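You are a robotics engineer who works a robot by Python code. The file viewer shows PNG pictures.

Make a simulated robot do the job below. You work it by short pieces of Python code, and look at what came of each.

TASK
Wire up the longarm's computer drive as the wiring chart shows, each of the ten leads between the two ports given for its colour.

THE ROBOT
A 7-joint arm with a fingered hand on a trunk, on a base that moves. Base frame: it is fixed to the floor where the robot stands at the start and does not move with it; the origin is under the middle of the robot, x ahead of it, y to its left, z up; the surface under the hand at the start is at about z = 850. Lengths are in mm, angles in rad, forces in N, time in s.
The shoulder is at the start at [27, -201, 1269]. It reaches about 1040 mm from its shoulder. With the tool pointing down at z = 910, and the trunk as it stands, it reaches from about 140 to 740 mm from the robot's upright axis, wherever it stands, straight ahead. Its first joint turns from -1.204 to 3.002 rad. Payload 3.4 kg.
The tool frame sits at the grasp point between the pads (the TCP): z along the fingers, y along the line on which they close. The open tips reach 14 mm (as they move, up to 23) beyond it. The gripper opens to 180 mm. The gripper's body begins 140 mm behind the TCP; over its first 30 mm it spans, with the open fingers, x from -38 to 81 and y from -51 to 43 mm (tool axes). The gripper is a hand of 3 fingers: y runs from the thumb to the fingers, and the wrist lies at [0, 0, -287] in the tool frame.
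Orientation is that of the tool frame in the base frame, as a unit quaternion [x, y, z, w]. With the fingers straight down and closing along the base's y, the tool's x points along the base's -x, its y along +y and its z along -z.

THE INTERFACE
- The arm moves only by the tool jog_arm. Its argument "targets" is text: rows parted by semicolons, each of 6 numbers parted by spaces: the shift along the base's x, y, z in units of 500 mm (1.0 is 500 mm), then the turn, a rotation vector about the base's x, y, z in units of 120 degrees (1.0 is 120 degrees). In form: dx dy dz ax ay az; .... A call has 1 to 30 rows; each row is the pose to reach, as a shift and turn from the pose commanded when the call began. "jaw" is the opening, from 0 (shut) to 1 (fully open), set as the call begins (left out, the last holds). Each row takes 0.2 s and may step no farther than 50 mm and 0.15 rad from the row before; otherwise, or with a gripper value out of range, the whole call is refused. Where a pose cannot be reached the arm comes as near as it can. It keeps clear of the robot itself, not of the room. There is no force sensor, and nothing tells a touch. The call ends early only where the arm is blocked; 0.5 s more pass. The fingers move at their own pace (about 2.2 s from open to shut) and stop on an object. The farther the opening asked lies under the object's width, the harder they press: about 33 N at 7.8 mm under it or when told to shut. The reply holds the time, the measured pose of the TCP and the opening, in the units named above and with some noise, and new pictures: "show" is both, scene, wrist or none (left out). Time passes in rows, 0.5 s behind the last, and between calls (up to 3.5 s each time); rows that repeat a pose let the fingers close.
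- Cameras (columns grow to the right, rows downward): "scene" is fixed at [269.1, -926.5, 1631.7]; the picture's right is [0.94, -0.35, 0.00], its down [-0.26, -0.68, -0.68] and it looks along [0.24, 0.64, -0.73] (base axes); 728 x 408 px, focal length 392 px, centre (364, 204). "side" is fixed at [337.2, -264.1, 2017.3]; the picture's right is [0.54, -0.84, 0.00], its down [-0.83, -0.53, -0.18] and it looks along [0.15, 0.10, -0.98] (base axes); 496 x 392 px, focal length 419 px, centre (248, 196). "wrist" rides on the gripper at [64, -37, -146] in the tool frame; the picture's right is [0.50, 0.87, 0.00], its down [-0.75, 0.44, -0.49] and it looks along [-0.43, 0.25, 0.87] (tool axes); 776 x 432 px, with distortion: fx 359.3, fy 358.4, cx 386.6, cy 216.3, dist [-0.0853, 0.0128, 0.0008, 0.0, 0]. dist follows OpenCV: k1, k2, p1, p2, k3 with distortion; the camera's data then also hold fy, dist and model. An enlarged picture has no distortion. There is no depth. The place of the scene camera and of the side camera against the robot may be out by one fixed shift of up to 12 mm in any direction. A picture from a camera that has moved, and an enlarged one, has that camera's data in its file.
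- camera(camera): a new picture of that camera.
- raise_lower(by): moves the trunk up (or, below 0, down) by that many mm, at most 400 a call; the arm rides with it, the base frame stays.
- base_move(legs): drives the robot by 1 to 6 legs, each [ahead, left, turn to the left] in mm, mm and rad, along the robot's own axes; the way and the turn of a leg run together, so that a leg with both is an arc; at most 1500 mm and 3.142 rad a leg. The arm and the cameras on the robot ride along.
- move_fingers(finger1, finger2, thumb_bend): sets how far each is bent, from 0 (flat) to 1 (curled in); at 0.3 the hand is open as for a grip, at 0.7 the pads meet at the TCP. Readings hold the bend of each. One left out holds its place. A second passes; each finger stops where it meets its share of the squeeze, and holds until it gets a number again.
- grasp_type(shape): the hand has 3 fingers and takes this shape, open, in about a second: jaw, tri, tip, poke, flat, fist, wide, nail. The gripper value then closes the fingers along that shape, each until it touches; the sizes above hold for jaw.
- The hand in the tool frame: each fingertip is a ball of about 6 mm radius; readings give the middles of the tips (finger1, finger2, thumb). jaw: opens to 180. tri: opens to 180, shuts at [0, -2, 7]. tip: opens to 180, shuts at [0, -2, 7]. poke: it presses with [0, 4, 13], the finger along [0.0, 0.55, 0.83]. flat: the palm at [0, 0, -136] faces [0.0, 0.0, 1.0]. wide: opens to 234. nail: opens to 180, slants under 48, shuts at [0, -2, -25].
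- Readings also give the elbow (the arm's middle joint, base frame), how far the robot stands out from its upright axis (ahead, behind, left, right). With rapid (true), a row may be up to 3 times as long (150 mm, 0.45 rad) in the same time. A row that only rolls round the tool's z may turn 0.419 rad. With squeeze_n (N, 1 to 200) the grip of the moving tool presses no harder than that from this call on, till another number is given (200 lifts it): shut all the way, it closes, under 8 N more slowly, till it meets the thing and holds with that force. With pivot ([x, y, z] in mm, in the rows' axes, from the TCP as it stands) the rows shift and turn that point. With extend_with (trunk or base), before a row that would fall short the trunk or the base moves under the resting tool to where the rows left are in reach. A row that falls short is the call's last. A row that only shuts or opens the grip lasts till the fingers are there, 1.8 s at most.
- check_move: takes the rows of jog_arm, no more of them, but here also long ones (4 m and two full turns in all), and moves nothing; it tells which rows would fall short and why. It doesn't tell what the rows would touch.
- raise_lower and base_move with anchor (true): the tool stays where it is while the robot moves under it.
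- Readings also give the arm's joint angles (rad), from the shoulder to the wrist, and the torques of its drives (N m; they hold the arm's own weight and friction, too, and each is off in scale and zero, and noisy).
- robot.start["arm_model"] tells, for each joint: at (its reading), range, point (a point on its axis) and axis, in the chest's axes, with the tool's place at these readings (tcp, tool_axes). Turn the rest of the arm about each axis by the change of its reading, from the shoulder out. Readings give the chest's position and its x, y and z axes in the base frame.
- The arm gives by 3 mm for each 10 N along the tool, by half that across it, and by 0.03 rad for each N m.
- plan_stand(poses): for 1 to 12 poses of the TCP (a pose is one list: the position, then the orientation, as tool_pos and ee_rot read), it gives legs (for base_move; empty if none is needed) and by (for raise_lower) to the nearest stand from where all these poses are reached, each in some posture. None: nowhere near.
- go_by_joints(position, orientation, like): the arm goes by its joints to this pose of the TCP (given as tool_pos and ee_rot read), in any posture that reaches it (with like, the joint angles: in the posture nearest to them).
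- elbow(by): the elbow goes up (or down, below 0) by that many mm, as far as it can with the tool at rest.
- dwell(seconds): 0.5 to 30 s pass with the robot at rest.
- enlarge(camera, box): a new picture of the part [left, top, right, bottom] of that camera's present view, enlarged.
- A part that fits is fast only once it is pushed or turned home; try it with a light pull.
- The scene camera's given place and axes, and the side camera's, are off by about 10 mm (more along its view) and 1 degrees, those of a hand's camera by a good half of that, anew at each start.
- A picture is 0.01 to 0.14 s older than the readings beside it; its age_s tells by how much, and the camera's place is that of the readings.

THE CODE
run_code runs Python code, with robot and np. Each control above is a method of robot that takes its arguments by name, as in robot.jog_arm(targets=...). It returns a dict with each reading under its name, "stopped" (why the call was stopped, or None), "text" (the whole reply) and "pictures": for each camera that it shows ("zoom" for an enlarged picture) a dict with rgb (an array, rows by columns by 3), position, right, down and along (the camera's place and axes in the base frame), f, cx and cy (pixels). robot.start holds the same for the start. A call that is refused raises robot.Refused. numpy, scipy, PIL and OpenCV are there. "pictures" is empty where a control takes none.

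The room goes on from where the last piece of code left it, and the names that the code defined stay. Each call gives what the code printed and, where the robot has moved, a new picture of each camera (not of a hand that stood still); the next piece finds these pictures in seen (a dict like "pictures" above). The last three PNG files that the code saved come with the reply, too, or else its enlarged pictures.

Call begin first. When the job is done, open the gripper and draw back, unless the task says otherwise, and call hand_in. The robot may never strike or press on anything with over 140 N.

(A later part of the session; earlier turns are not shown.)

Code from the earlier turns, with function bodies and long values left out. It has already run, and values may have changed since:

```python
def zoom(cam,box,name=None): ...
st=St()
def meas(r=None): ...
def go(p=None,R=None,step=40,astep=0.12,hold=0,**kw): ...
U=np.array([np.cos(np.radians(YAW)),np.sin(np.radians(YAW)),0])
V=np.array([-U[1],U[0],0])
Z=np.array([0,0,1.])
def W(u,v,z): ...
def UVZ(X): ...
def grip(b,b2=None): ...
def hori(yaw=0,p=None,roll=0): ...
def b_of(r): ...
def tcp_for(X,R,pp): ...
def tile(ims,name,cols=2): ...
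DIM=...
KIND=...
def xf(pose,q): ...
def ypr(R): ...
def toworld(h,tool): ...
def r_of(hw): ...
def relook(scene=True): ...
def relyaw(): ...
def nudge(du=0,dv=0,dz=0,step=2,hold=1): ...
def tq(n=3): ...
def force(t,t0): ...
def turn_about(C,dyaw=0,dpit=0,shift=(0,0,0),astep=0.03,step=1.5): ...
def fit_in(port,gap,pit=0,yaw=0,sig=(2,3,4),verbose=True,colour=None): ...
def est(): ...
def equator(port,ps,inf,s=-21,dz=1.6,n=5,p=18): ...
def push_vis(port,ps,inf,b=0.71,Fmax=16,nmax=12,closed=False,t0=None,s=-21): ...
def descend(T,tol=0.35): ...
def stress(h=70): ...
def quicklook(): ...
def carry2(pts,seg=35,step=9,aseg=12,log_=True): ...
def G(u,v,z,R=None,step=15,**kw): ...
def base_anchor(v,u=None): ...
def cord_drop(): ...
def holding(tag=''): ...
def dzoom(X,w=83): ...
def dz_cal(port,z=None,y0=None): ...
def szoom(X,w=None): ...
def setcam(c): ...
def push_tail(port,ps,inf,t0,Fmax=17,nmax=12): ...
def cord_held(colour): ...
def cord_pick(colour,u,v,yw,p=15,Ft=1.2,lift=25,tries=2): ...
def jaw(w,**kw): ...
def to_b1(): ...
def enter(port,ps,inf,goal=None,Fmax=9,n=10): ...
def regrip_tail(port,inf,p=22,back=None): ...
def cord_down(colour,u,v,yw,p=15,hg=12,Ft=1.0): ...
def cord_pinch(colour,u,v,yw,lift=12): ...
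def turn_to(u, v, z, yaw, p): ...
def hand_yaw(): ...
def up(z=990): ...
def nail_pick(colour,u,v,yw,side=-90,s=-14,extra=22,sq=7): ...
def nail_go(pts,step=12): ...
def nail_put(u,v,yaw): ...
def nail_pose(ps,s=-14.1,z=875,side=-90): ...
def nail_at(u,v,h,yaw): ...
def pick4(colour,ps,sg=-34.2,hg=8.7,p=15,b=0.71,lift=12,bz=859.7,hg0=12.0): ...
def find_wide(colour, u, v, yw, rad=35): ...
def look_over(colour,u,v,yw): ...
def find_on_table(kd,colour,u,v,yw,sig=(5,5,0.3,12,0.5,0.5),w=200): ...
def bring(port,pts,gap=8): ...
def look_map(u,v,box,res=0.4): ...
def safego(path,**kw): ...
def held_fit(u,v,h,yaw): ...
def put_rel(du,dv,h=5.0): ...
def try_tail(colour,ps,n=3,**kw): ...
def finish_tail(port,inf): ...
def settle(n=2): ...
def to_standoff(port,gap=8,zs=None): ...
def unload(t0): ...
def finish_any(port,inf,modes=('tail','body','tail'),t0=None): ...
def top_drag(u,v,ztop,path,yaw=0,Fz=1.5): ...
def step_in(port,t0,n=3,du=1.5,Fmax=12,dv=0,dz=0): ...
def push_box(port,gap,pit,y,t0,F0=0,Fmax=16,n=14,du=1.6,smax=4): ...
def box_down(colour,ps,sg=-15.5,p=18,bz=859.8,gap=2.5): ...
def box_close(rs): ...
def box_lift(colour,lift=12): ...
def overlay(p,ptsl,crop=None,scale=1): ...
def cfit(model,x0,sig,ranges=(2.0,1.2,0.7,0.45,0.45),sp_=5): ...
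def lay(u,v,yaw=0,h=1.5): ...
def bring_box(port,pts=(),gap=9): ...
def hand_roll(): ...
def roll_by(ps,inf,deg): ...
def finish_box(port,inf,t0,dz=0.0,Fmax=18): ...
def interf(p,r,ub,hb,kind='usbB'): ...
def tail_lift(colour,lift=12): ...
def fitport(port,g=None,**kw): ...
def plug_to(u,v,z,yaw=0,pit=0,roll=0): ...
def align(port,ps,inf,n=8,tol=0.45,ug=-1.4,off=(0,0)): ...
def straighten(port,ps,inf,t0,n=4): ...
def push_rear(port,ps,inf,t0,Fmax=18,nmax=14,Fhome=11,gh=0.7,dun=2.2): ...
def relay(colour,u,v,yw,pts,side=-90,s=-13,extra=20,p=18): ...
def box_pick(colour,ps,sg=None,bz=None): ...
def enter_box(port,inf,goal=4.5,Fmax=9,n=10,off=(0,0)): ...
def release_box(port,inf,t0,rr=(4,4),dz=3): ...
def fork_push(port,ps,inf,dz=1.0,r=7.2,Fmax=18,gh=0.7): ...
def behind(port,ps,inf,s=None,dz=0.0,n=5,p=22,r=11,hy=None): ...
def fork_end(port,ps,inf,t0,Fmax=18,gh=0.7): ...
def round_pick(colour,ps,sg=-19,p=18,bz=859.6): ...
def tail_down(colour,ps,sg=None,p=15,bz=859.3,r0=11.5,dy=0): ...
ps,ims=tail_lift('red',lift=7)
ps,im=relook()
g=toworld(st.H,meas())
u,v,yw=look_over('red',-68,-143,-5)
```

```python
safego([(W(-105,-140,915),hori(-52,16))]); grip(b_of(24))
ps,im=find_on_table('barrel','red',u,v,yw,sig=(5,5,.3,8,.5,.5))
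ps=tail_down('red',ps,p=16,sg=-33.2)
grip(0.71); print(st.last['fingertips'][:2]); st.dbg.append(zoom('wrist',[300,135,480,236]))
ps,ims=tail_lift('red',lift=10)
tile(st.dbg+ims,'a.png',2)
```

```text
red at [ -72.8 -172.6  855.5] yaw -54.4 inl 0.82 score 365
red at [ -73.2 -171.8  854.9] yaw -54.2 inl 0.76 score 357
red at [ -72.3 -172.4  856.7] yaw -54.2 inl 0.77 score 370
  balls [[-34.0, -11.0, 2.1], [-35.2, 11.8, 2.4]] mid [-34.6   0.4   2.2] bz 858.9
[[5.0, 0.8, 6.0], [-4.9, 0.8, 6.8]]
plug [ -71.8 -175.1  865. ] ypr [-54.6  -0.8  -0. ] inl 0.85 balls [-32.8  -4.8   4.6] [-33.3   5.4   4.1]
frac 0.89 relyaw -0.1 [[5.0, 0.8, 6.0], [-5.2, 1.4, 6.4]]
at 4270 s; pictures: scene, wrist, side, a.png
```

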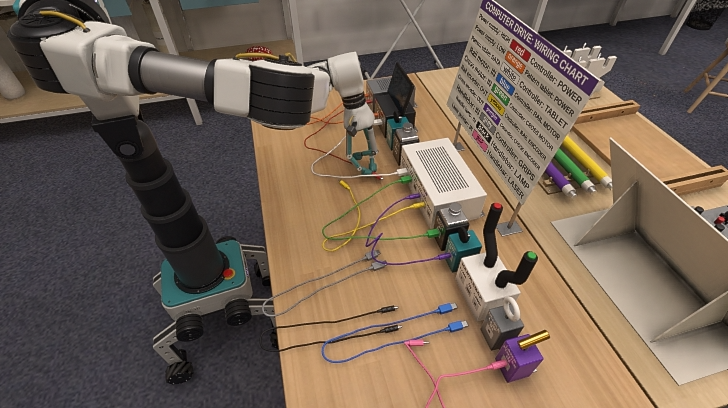

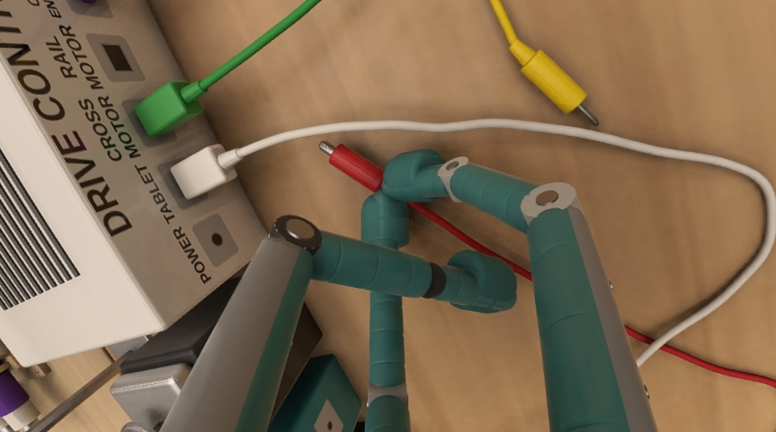

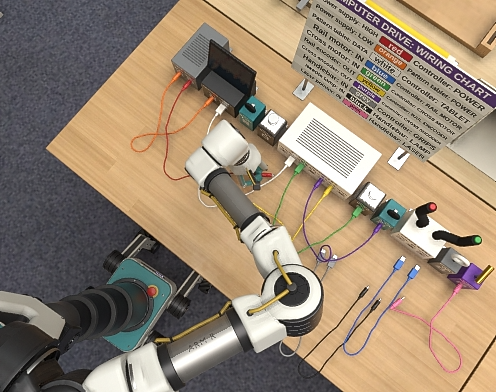

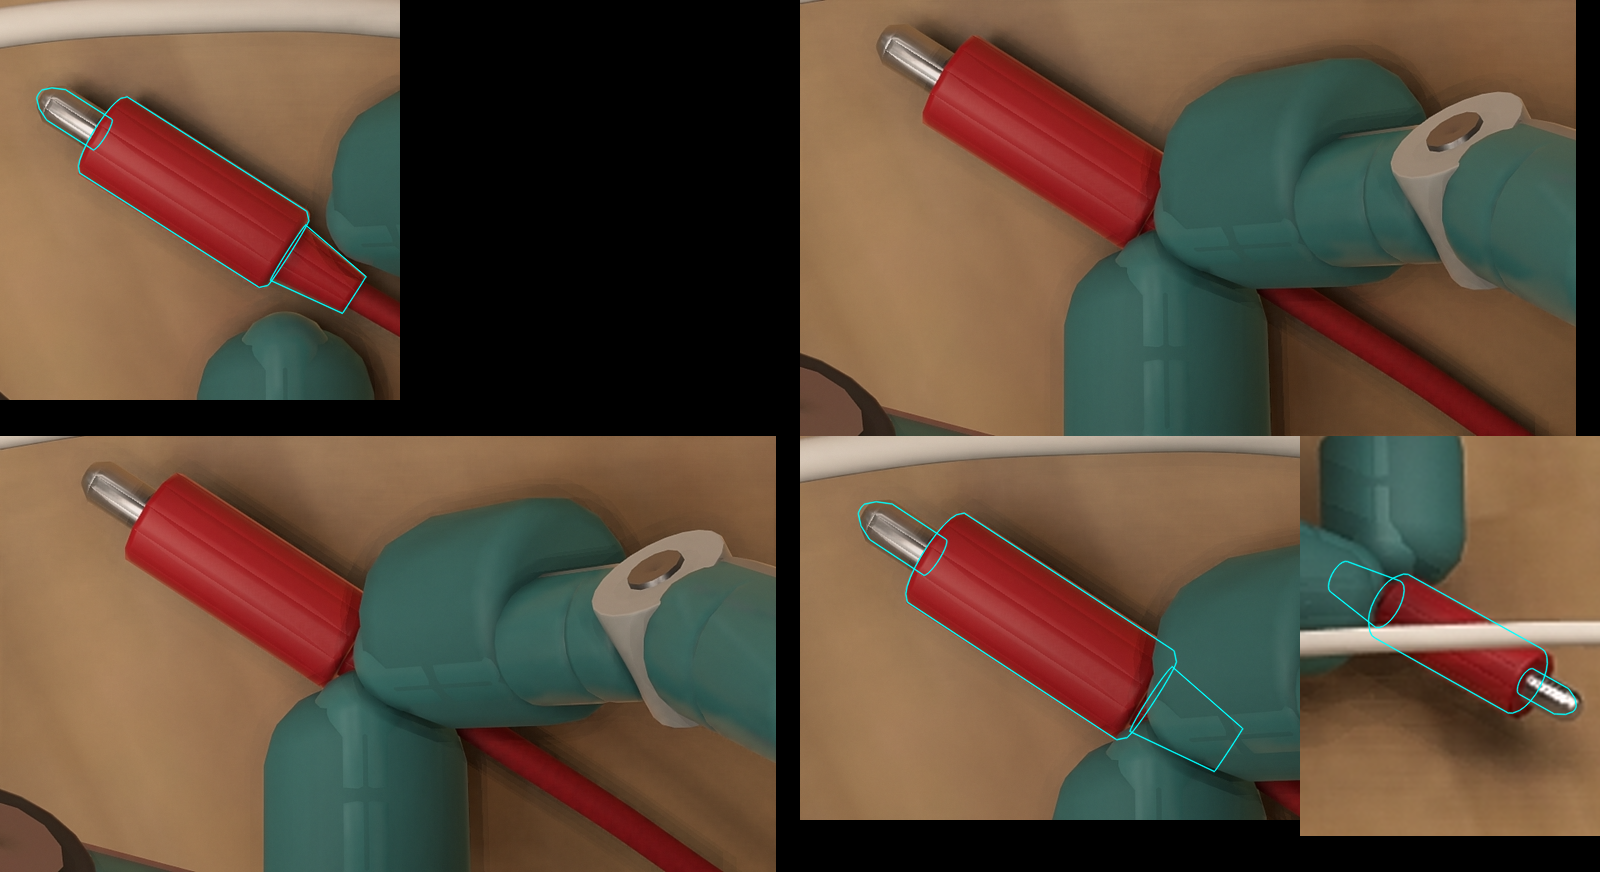

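```python
import inspect
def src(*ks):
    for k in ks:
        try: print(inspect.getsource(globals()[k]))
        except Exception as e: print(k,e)
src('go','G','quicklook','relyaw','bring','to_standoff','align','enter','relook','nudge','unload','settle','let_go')
```

```text
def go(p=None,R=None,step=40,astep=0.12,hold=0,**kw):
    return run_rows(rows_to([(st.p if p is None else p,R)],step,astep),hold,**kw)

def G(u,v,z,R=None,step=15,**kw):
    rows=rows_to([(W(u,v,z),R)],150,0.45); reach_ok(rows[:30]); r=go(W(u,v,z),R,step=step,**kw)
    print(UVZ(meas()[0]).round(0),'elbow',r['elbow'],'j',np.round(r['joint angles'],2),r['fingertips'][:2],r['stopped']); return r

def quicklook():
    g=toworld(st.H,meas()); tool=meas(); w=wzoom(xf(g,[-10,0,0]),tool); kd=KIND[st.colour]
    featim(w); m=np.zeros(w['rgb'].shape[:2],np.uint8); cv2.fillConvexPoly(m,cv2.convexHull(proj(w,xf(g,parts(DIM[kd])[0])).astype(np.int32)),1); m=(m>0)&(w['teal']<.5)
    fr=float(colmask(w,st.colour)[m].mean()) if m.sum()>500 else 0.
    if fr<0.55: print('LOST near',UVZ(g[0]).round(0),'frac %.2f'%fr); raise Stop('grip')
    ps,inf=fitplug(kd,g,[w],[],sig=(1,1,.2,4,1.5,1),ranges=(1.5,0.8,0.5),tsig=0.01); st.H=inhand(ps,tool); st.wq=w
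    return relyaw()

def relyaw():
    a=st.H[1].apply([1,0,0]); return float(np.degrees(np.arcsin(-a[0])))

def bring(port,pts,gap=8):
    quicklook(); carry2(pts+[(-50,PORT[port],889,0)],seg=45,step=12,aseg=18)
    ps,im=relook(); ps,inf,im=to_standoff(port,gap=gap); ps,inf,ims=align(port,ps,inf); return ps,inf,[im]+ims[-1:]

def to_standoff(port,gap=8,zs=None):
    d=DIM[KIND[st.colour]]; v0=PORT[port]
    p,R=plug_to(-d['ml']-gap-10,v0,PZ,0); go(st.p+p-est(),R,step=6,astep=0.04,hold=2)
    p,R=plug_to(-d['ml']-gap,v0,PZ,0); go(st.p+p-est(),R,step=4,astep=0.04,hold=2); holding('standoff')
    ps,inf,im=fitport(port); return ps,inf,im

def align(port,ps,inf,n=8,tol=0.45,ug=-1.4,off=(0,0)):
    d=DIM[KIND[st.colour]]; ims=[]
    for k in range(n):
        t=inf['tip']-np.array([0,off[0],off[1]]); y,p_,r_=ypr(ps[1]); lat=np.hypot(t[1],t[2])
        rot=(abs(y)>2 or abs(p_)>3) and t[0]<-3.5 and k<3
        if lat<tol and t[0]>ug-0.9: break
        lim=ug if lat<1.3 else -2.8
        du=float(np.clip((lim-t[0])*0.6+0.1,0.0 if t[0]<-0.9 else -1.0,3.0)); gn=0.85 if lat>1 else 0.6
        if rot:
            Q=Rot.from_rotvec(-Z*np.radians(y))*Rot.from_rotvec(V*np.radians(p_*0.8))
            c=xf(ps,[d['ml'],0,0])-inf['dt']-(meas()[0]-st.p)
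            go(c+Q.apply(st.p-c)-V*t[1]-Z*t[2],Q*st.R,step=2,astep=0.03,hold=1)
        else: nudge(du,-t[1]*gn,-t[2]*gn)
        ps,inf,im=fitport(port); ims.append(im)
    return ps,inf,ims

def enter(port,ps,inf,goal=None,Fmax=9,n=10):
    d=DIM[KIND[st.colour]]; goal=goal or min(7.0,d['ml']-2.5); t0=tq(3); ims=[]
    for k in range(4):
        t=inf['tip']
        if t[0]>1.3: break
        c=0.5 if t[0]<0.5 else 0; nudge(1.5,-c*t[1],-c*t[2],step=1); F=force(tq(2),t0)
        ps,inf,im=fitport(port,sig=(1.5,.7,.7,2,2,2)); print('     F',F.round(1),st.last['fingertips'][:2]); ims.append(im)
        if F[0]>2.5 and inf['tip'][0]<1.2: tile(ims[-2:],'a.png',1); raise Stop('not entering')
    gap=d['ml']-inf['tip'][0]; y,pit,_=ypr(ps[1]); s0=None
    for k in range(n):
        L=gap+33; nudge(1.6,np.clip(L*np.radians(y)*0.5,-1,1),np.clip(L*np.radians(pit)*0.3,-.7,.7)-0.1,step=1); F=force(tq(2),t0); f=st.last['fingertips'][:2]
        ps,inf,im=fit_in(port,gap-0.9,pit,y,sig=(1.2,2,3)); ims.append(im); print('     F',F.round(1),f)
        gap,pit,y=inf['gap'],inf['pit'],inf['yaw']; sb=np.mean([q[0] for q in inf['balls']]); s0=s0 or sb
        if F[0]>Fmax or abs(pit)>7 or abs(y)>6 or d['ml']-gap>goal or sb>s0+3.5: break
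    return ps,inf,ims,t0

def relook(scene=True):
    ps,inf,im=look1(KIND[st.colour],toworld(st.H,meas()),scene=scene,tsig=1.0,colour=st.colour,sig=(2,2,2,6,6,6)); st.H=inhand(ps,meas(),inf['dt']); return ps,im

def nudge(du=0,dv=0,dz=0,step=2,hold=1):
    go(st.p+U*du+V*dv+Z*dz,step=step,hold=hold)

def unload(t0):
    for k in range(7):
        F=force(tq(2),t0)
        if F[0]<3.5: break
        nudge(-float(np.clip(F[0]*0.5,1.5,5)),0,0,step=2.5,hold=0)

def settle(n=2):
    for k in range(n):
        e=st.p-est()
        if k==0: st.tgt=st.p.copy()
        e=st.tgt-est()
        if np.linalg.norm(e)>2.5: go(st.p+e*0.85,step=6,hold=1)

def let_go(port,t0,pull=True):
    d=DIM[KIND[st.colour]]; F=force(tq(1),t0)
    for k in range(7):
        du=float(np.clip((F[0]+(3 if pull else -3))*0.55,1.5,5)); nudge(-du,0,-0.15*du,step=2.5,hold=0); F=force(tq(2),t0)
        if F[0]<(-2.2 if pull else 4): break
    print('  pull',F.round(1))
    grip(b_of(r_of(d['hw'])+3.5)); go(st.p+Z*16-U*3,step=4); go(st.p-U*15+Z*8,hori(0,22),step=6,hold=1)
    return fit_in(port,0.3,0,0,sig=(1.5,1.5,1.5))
at 4270 s; pictures: none, as the robot has not moved
```

```python
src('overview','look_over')
a=robot.camera(camera='wrist')['pictures']['wrist']; b=robot.camera(camera='scene')['pictures']['scene']
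print(quicklook())
g=toworld(st.H,meas()); print(UVZ(g[0]).round(1),ypr(g[1]).round(1), st.last['fingertips'])
s=szoom(g[0],260)
tile([a,s],'a.png',1)
```

```text
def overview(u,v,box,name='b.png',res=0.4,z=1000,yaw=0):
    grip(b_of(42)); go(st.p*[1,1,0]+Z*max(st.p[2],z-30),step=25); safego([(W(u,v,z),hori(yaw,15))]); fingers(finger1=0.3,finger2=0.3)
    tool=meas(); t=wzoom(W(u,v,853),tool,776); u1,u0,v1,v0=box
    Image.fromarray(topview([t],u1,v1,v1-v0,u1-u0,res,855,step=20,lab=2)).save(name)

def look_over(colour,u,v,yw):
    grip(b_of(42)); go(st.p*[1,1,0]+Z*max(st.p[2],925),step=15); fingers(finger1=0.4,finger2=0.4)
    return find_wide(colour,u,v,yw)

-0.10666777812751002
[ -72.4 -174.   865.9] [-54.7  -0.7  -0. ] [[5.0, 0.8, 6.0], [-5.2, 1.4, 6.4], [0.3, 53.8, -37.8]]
at 4270 s; pictures: a.png
```

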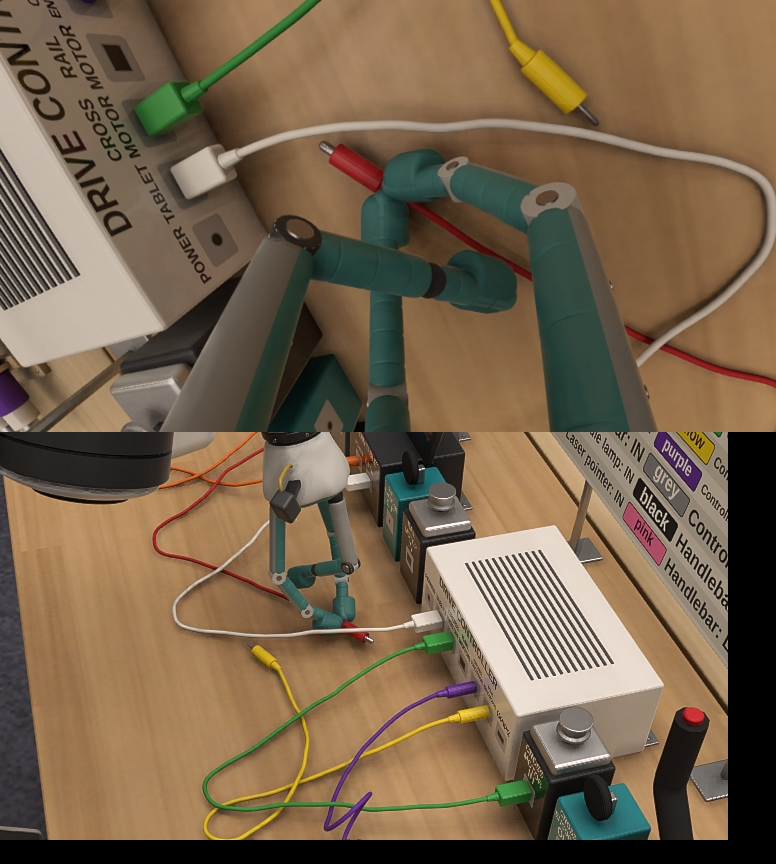

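```python
port='c_power'
carry2([(-62,-152,866,-52),(-50,-150,889,-42),(-36,-156,889,-28)],seg=20,step=6,aseg=7)
print(st.last['fingertips'][:2])
ps,im=relook(); print(UVZ(ps[0]).round(1),ypr(ps[1]).round(1),relyaw())
a=robot.camera(camera='wrist')['pictures']['wrist']
tile([a,im],'a.png',1)
```

```text
relyaw [-0.2, -0.3, -0.5, -0.4, -0.7, -1.1]
[[5.0, 0.8, 6.0], [-5.2, 1.4, 6.4]]
plug [ -35.2 -162.5  887.9] ypr [-28.2  -2.   -0. ] inl 0.89 balls [-32.6  -4.3   3.6] [-33.2   5.9   3.1]
[ -35.2 -162.5  887.9] [-28.2  -2.   -0. ] -0.8170282150432033
at 4276 s; pictures: scene, wrist, side, a.png
```

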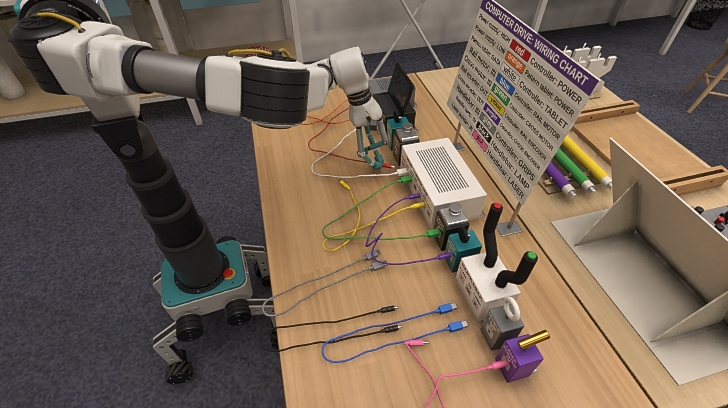

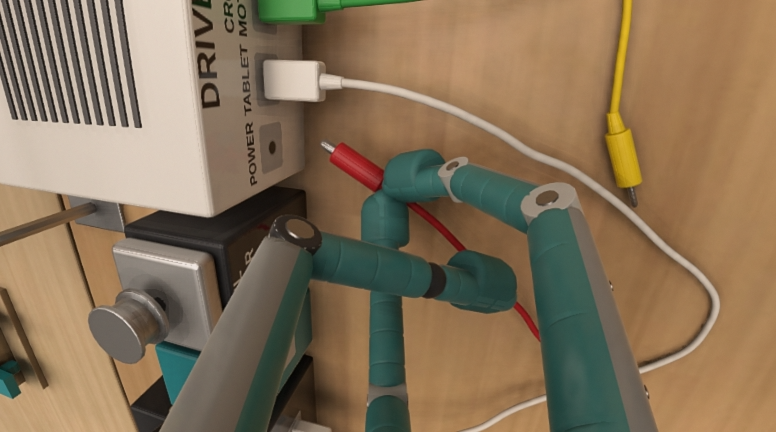

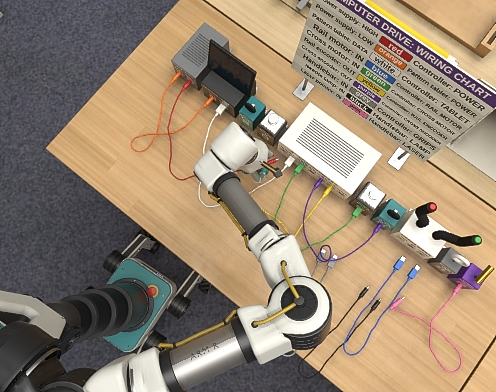

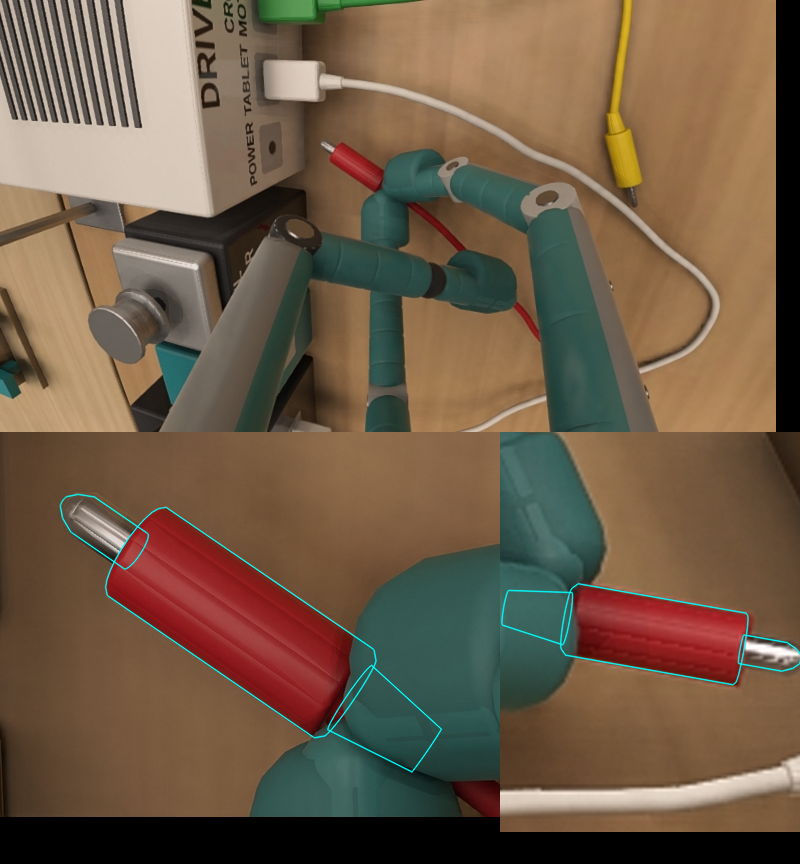

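```python
for y in (-22,-16,-11,-6,-2):
    carry2([(-26,-156-(y+28)*0.1,889.5,y)],seg=20,step=5,aseg=7)
    g=toworld(st.H,meas()); print(y,UVZ(g[0]).round(1),ypr(g[1]).round(1),st.last['fingertips'][:2])
    if abs(relyaw())>6: break
ps,inf,im=fitport(port); tile([im],'a.png',1)
```

```text
relyaw [-1.8]
-22 [ -24.9 -163.   889. ] [-23.   -0.4  -0.1] [[5.0, 0.8, 6.0], [-5.2, 1.4, 6.4]]
relyaw [-2.3, -2.4]
-16 [ -24.7 -162.2  888. ] [-16.2  -0.8   0.1] [[5.0, 0.8, 6.0], [-5.2, 1.4, 6.4]]
relyaw [-2.6]
-11 [ -25.4 -163.6  889.6] [-11.3  -0.9  -0.1] [[5.0, 0.8, 6.0], [-5.2, 1.4, 6.4]]
relyaw [-3.0]
-6 [ -26.8 -163.9  888.9] [-6.7 -1.4  0.1] [[5.0, 0.8, 6.0], [-5.2, 1.4, 6.4]]
relyaw [-3.3]
-2 [ -26.  -164.   889.4] [-2.5 -1.6  0.1] [[5.0, 0.8, 6.0], [-5.2, 1.4, 6.4]]
tip [-14.4  -2.8  -4.4] root [-23.9  -2.5  -3.8] ypr [-1.7 -3.5  0.1] inl 0.93 ncc 0.85 dt [ 2.3 -0.1 -2.3] [0.  0.2] balls [-32.5  -4.5   4.1] [-33.3   5.7   3.6]
at 4281 s; pictures: scene, wrist, side, a.png
```

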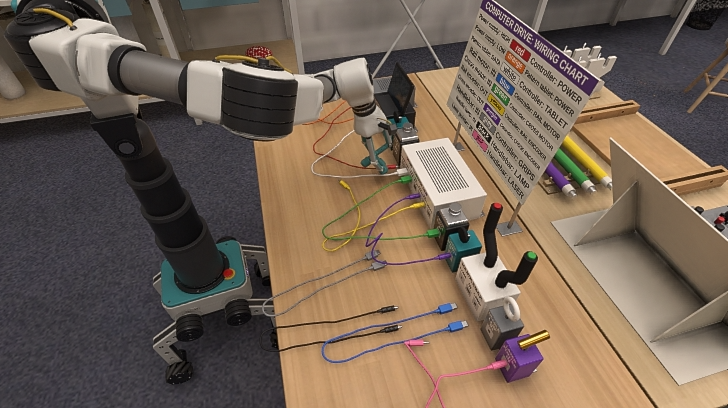

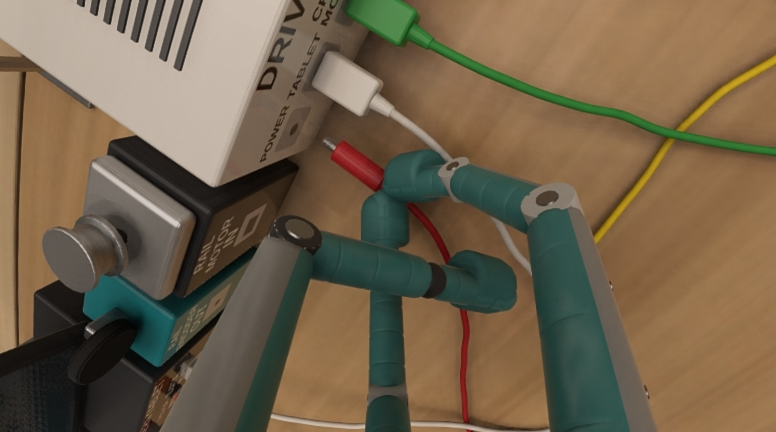

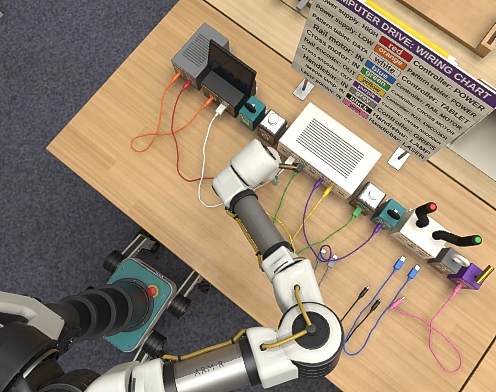

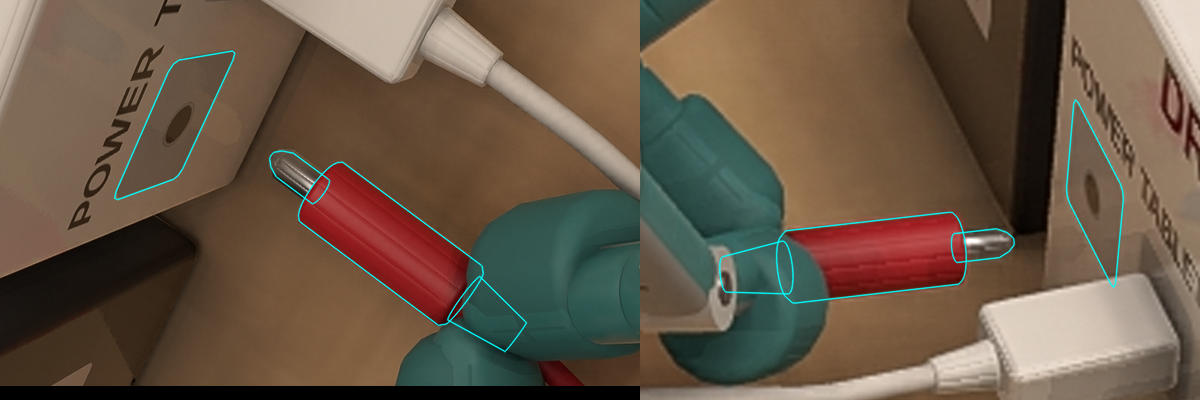

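```python
ps,inf,ims=align(port,ps,inf); print(relyaw())
tile(ims[-1:],'a.png',1)
```

```text
tip [-15.   -0.5   0.1] root [-24.5  -0.6   0.3] ypr [ 0.4 -1.1  0.1] inl 0.92 ncc 0.83 dt [ 1.6  0.3 -1.7] [0.  0.2] balls [-32.8  -4.7   4.6] [-33.7   5.5   4.1]
tip [-13.7   0.4  -4.5] root [-23.2   0.4  -3.9] ypr [ 0.4 -3.3  0.1] inl 0.92 ncc 0.85 dt [ 2.3  0.1 -1.8] [0.  0.2] balls [-32.1  -4.4   3.6] [-33.2   6.    4.7]
tip [-13.7  -0.4   1. ] root [-23.2  -0.3   1.2] ypr [-0.7 -1.2 -0.1] inl 0.93 ncc 0.84 dt [ 1.4 -0.3 -0.9] [0.  0.2] balls [-33.9  -6.    4.3] [-34.    6.2   4.9]
tip [-10.9  -0.7   0. ] root [-20.4  -0.6   0.2] ypr [-0.8 -1.2 -0.1] inl 0.94 ncc 0.85 dt [ 0.5  0.5 -1.1] [0.  0.2] balls [-34.   -6.2   4.9] [-34.2   6.    5.4]
tip [-7.5  0.4  1. ] root [-17.    0.5   1.2] ypr [-0.8 -1.   0. ] inl 0.93 ncc 0.86 dt [ 1.7 -0.7  0. ] [0.1 0.2] balls [-34.2  -6.3   5.1] [-34.4   5.9   5.6]
tip [-3.8 -0.3 -0.2] root [-13.3  -0.1  -0. ] ypr [-0.8 -1.1  0. ] inl 0.89 ncc 0.87 dt [1.8 0.3 0. ] [0.  0.2] balls [-34.3  -6.4   5.3] [-34.4   5.8   5.9]
tip [-3.6 -0.2  0.3] root [-13.1  -0.    0.5] ypr [-0.8 -1.1 -0. ] inl 0.89 ncc 0.86 dt [1.6 0.2 0.2] [0.  0.2] balls [-34.3  -6.5   5.5] [-34.5   5.7   6. ]
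tip [-1.  -0.5  0.5] root [-10.5  -0.3   0.6] ypr [-1.2 -0.2 -0. ] inl 0.87 ncc 0.87 dt [1.  0.  0.2] [0.1 0.1] balls [-34.3  -6.7   6. ] [-34.5   5.5   6.6]
-3.675193620807933
at 4287 s; pictures: scene, wrist, side, a.png
```

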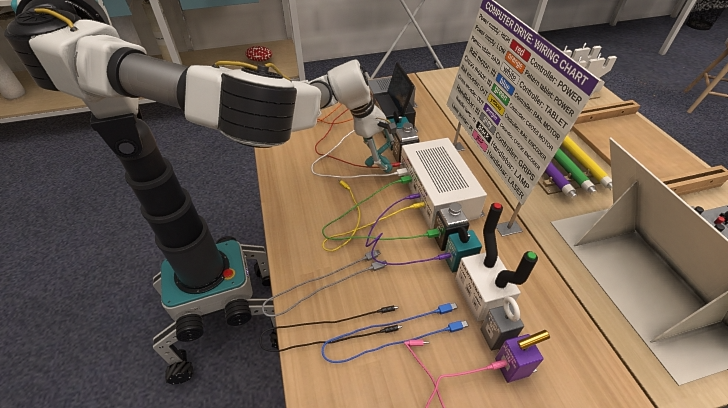

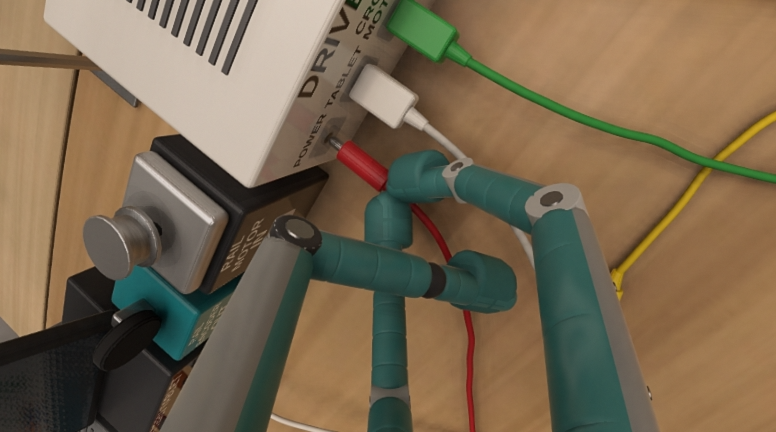

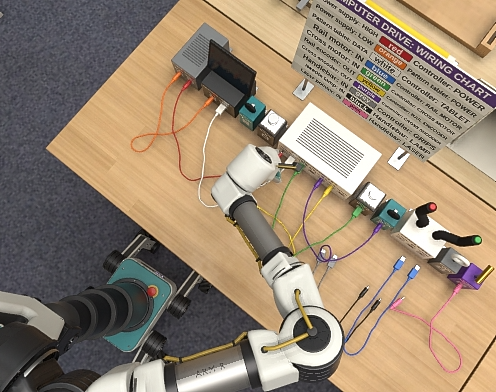

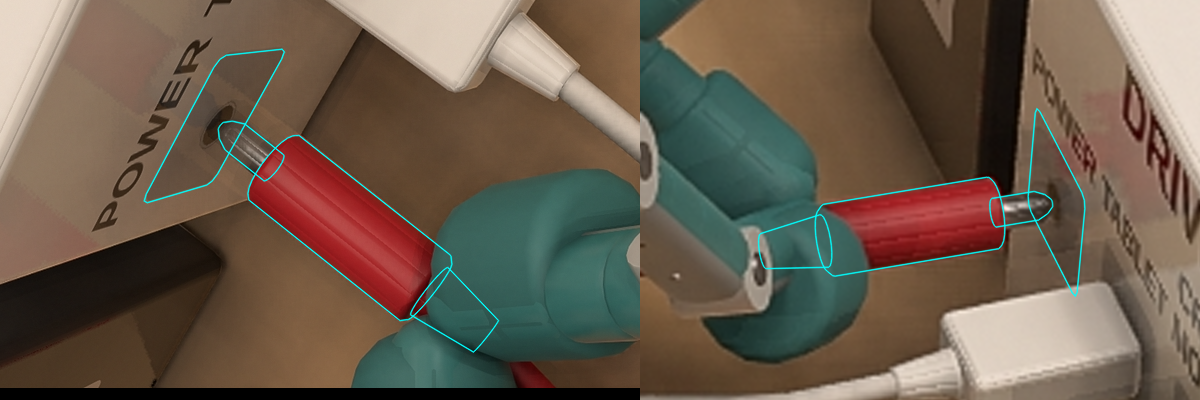

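```python
ps,inf,ims,t0=enter(port,ps,inf,goal=4.5,Fmax=9)
st.inf,st.t0=inf,t0
tile(ims[-2:],'a.png',1)
```

```text
tip [ 0.3 -0.1  0.7] root [-9.2  0.   0.5] ypr [-0.9  0.7 -0. ] inl 0.86 ncc 0.87 dt [ 1.1 -1.   0.6] [0.1 0.1] balls [-34.3  -6.8   6.2] [-34.4   5.4   6.8]
     F [ 1.  -0.3  0. ] [[6.6, 3.7, 6.6], [-5.6, 3.0, 6.3]]
tip [ 0.9 -0.3  0.8] root [-8.6 -0.1  0.6] ypr [-0.8  1.1 -0. ] inl 0.95 ncc 0.87 dt [ 0.9 -1.   0.1] [0.1 0.2] balls [-34.4  -6.7   7. ] [-34.1   5.5   7.1]
     F [ 2.3 -0.1  0.3] [[6.6, 3.9, 6.0], [-5.6, 3.0, 6.3]]
tip [ 2.6 -0.2  0.6] root [-6.9  0.3  0.4] ypr [-3.3  0.9 -0. ] inl 0.95 ncc 0.88 dt [ 1.  -0.9 -0. ] [0.1 0.1] balls [-32.4  -6.1   6.5] [-32.6   4.2   6.5]
     F [ 4.4 -0.6  0.3] [[5.0, 0.7, 7.3], [-5.3, -0.1, 7.6]]
gap 6.6 depth 2.9 yaw 0.5 pit 1.6 roll 0.0 off [0.  0.2] inl 0.95 ncc 0.87 score 484 dt [-0.  -0.9  0.6] balls [-33.3  -5.9   7. ] [-33.3   6.3   7.1]
     F [ 2.8 -0.   0.3] [[5.7, 3.2, 5.6], [-6.5, 2.8, 5.7]]
gap 6.0 depth 3.5 yaw -0.6 pit 4.3 roll -0.0 off [-0.  0.] inl 0.93 ncc 0.89 score 433 dt [ 1.2  0.  -0. ] balls [-31.5  -6.9   9.6] [-31.6   5.1   8.5]
     F [ 4.2 -0.4 -0.3] [[6.2, 3.0, 5.0], [-5.8, 2.8, 6.3]]
gap 6.2 depth 3.3 yaw -0.7 pit 7.3 roll -0.0 off [0. 0.] inl 0.94 ncc 0.88 score 334 dt [ 0.9 -0.5  0.8] balls [-28.1  -5.7  11.3] [-28.4   4.4  10.4]
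     F [ 0.9 -0.1  0.4] [[5.2, 2.9, 6.1], [-4.9, 2.9, 7.1]]
at 4297 s; pictures: scene, wrist, side, a.png
```

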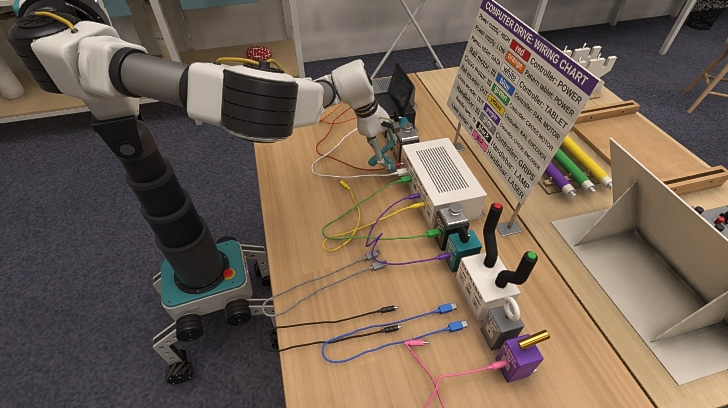

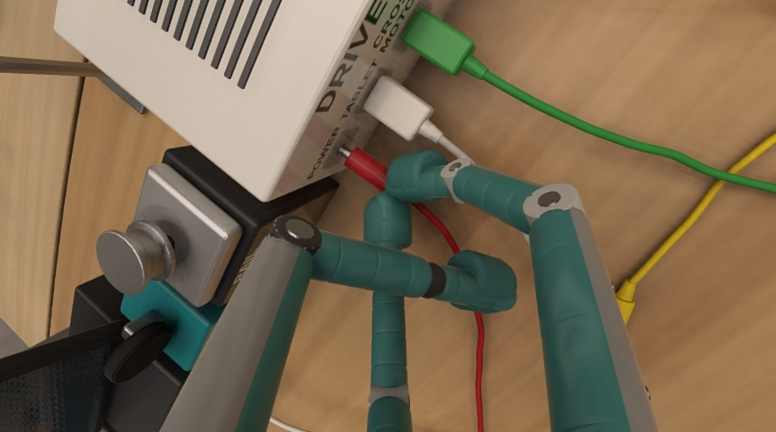

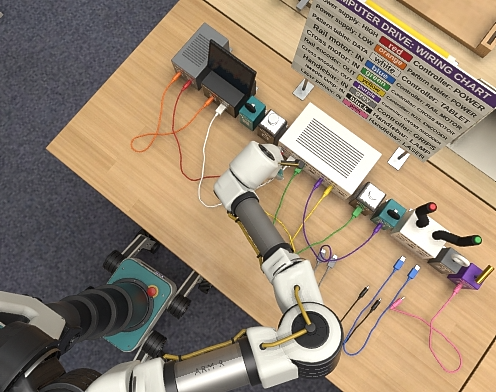

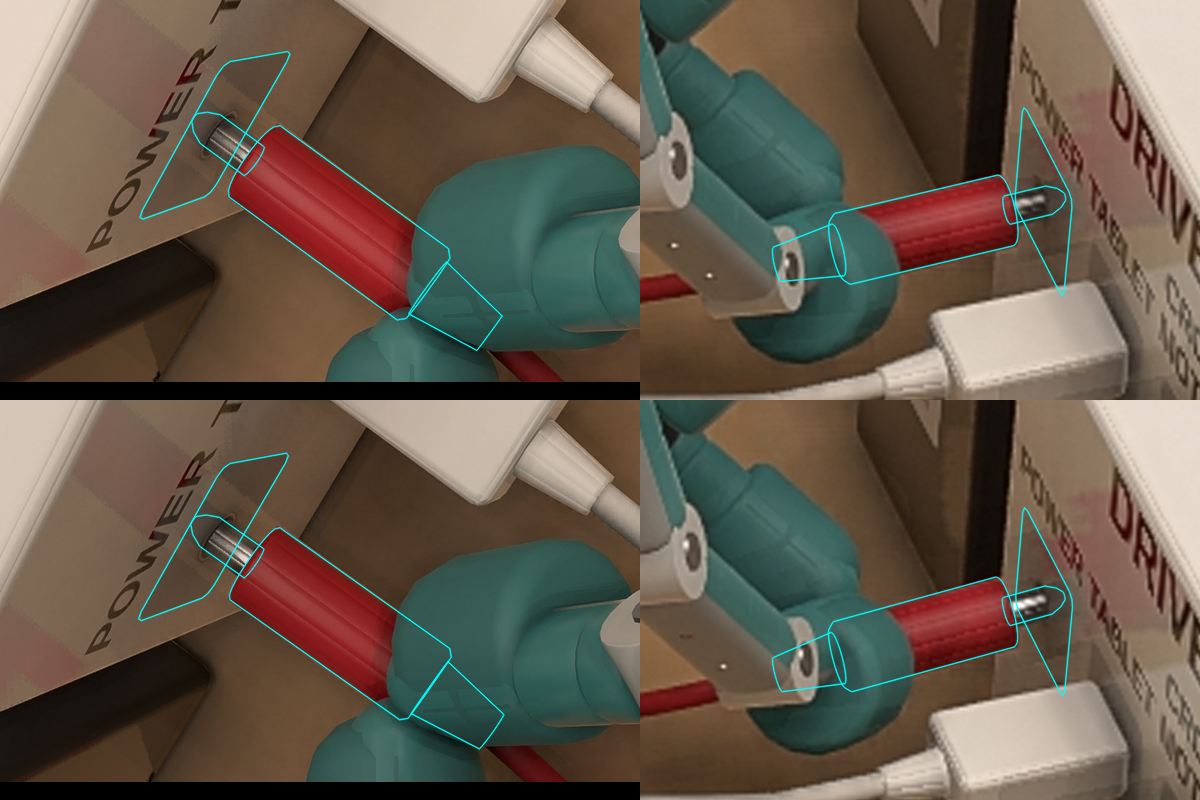

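```python
nudge(0,0,1.5,hold=0); grip(0.68)
r0=r_of(5.8); grip(b_of(r0+2.2),b_of(r0+3.2)); st.last=robot.dwell(seconds=0.5); print(st.last['fingertips'][:2])
ps,inf,im=fit_in(port,inf['gap'],inf['pit'],0,sig=(1.5,3,3)); st.inf=inf
tile([im],'a.png',1)
```

```text
[[15.5, 8.9, 7.3], [-16.0, 9.0, 8.0]]
gap 6.0 depth 3.5 yaw -1.5 pit 8.9 roll 0.0 off [0.  0.2] inl 0.86 ncc 0.89 score 561 dt [ 1.9 -0.4  0.1] balls [-31.9 -16.8  10.6] [-34.   14.7  10.3]
at 4300 s; pictures: scene, wrist, side, a.png
```

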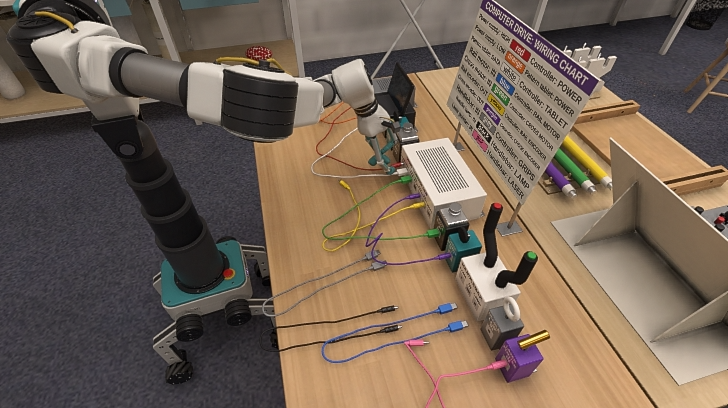

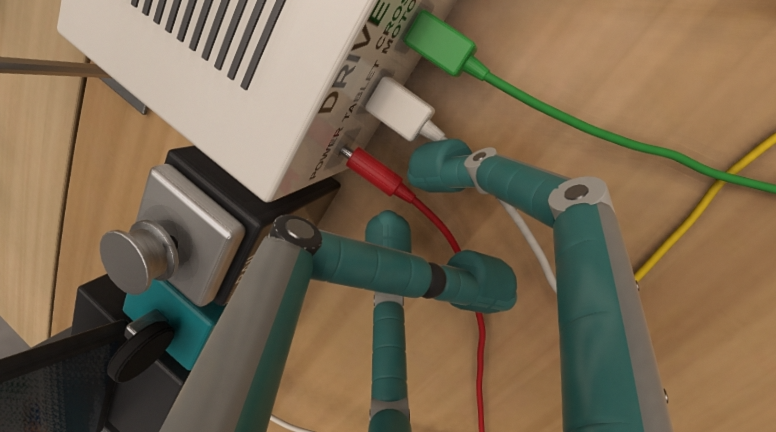

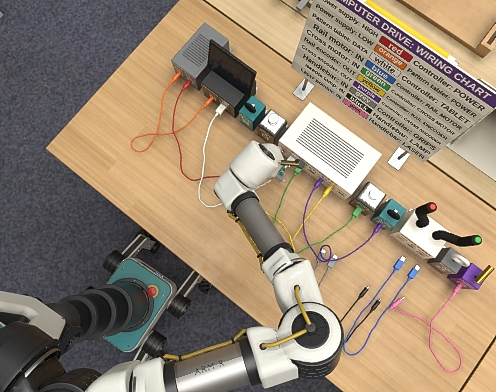

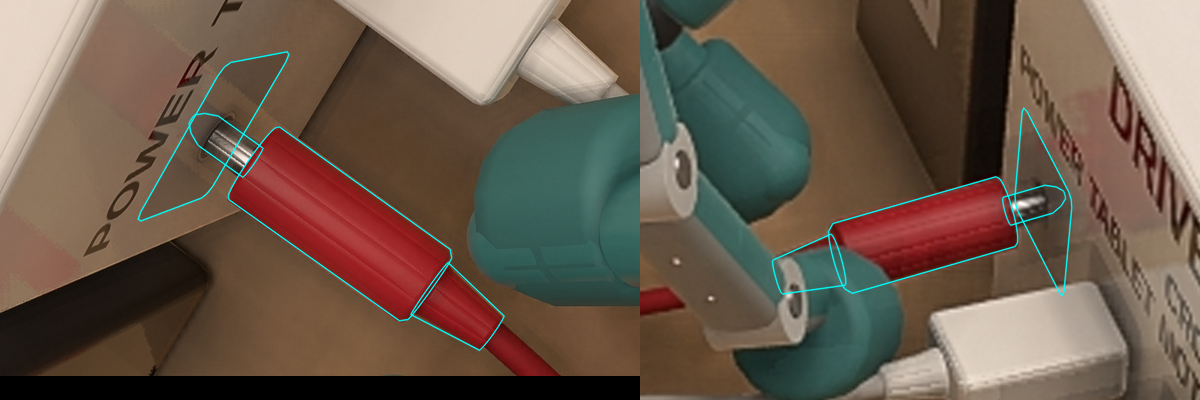

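```python
grip(b_of(r0+1.0),b_of(r0+3.0))
turn_about(meas()[0],0,22-(90-np.degrees(np.arcsin(-st.R.apply([0,0,1])[2]))),step=4,astep=0.06)
ps,inf,im=fit_in(port,inf['gap'],inf['pit'],inf['yaw'],sig=(1.5,2,3))
ps,inf,im1=equator(port,ps,inf,s=-21.5,p=16); print(st.last['fingertips'][:2])
tile([im1],'a.png',1)
```

```text
gap 6.0 depth 3.5 yaw -1.5 pit 9.1 roll -0.0 off [-0.   0.2] inl 0.85 ncc 0.88 score 545 dt [ 0.6 -0.5  0.4] balls [-31.6 -13.6  11.5] [-34.5  14.7  10.3]
gap 6.1 depth 3.4 yaw -1.4 pit 8.5 roll 0.0 off [-0.2  0.2] inl 0.79 ncc 0.85 score 584 dt [ 0.6 -1.  -1. ] balls [-23.2 -12.9   4.3] [-24.   15.5   2.8]
gap 6.0 depth 3.5 yaw -1.7 pit 9.0 roll 0.0 off [-0.   0.1] inl 0.83 ncc 0.85 score 658 dt [ 0.7 -0.7  0.2] balls [-22.7 -13.3   0.9] [-23.6  15.1  -0.5]
  residual [-0.3  0.9  0.4]
[[12.4, 7.8, 6.7], [-16.0, 9.0, 8.0]]
at 4304 s; pictures: scene, wrist, side, a.png
```

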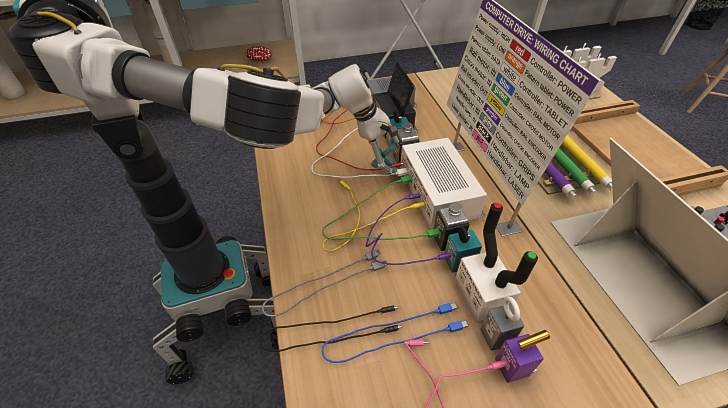

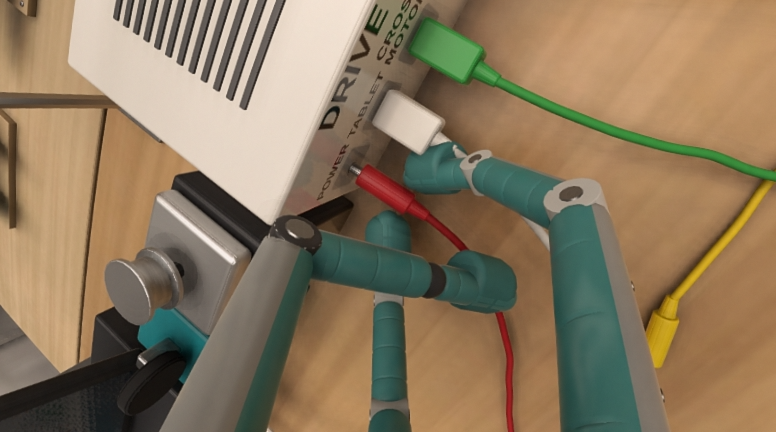

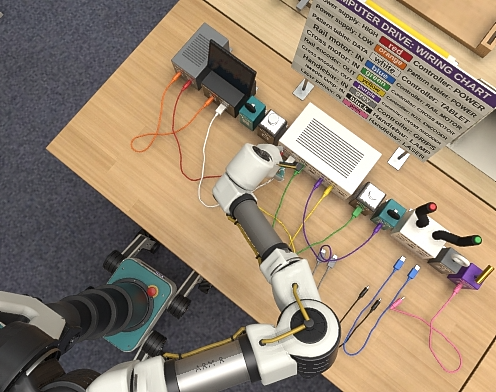

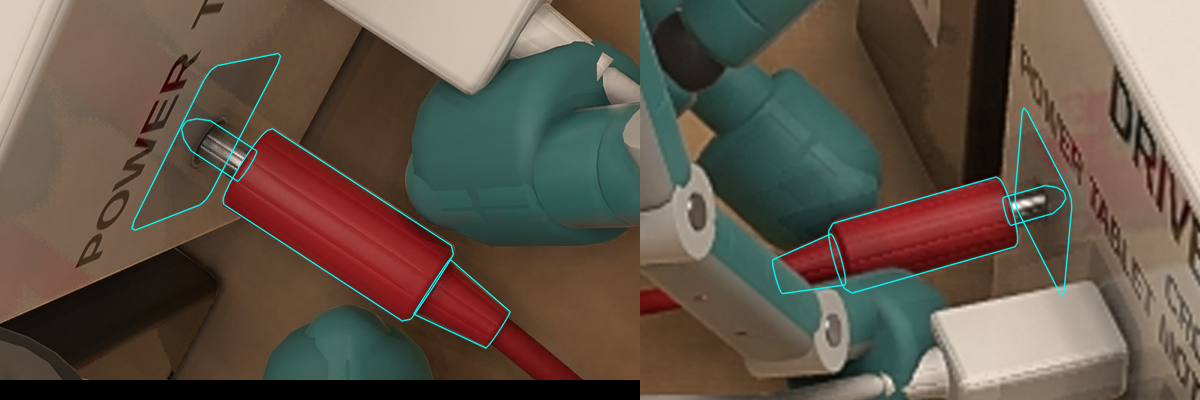

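```python
ps,inf,ims,t0=push_vis(port,ps,inf,nmax=14); st.inf,st.t0=inf,t0
tile(ims[-2:],'a.png',1)
```

```text
closed [[9.1, 2.8, 7.3], [-9.0, 2.6, 7.6]] [ 4.6  0.1 -0.5]
gap 6.0 depth 3.5 yaw -1.4 pit 9.9 roll 0.0 off [-0.   0.1] inl 0.84 ncc 0.84 score 526 dt [ 1.7 -1.3  0.1] balls [-19.9  -9.9   2.3] [-19.6   8.2   2.2]
gap 5.5 depth 4.0 yaw -1.2 pit -0.3 roll -0.0 off [0.1 0.3] inl 0.77 ncc 0.87 score 474 dt [ 1.5 -1.4 -0.3] balls [-20.4  -9.8   2. ] [-21.    8.5   1.9]
     F [ 5.  -0.2  1.2] [[8.7, 3.7, 8.2], [-9.6, 4.4, 8.1]]
gap 5.4 depth 4.1 yaw -1.1 pit 0.3 roll -0.0 off [0.2 0.2] inl 0.76 ncc 0.86 score 461 dt [ 0.6 -0.2  0.4] balls [-20.6 -10.3   0.9] [-19.5   9.    1.6]
     F [8.1 0.5 0.4] [[9.2, 5.7, 8.3], [-10.1, 4.5, 7.9]]
gap 5.0 depth 4.5 yaw 1.1 pit 2.5 roll -0.0 off [ 0.1 -0. ] inl 0.80 ncc 0.82 score 439 dt [ 1.  -0.3  0.8] balls [-20.  -10.1   2. ] [-20.4   8.6   1.8]
     F [ 9.9 -0.1  0.1] [[8.8, 6.1, 7.8], [-9.9, 7.4, 7.6]]
gap 4.5 depth 5.0 yaw -1.2 pit 1.0 roll 0.0 off [0.2 0.2] inl 0.79 ncc 0.85 score 416 dt [ 0.  -1.1  0.3] balls [-20.  -10.4   1.9] [-19.7   8.    1.5]
     F [10.8 -0.2  0.4] [[9.0, 7.1, 8.2], [-9.4, 6.9, 8.7]]
gap 4.3 depth 5.2 yaw -2.1 pit -0.5 roll -0.0 off [0.2 0.2] inl 0.81 ncc 0.85 score 404 dt [ 0.7 -1.3  0.9] balls [-18.3 -10.    1.3] [-20.1   8.9   0.3]
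     F [11.   0.   1.1] [[8.7, 6.6, 8.8], [-10.2, 8.4, 9.3]]
gap 3.7 depth 5.8 yaw -1.8 pit -0.2 roll 0.0 off [0.2 0.2] inl 0.79 ncc 0.86 score 383 dt [ 0.7  0.4 -0.5] balls [-19.2  -9.4   0.7] [-18.3   8.9   1.2]
     F [13.3 -0.2  0.8] [[8.2, 9.4, 9.1], [-10.1, 8.3, 8.9]]
gap -0.1 depth 9.6 yaw -0.6 pit 0.1 roll -0.0 off [0.3 0. ] inl 0.80 ncc 0.83 score 398 dt [0.7 0.2 0.5] balls [-19.3 -10.2   1.7] [-19.    8.8   1.3]
     F [10.8 -0.7  1.1] [[8.9, 8.2, 8.5], [-10.1, 8.3, 8.9]]
gap -0.2 depth 9.7 yaw -0.4 pit 0.9 roll -0.0 off [ 0.5 -0. ] inl 0.78 ncc 0.86 score 403 dt [ 1.  -0.3  0.8] balls [-19.7 -10.7   1.5] [-18.1   8.6   1.3]
     F [12.1 -1.2  1.9] [[9.2, 9.6, 8.3], [-10.1, 8.3, 8.9]]
at 4317 s; pictures: scene, wrist, side, a.png
```

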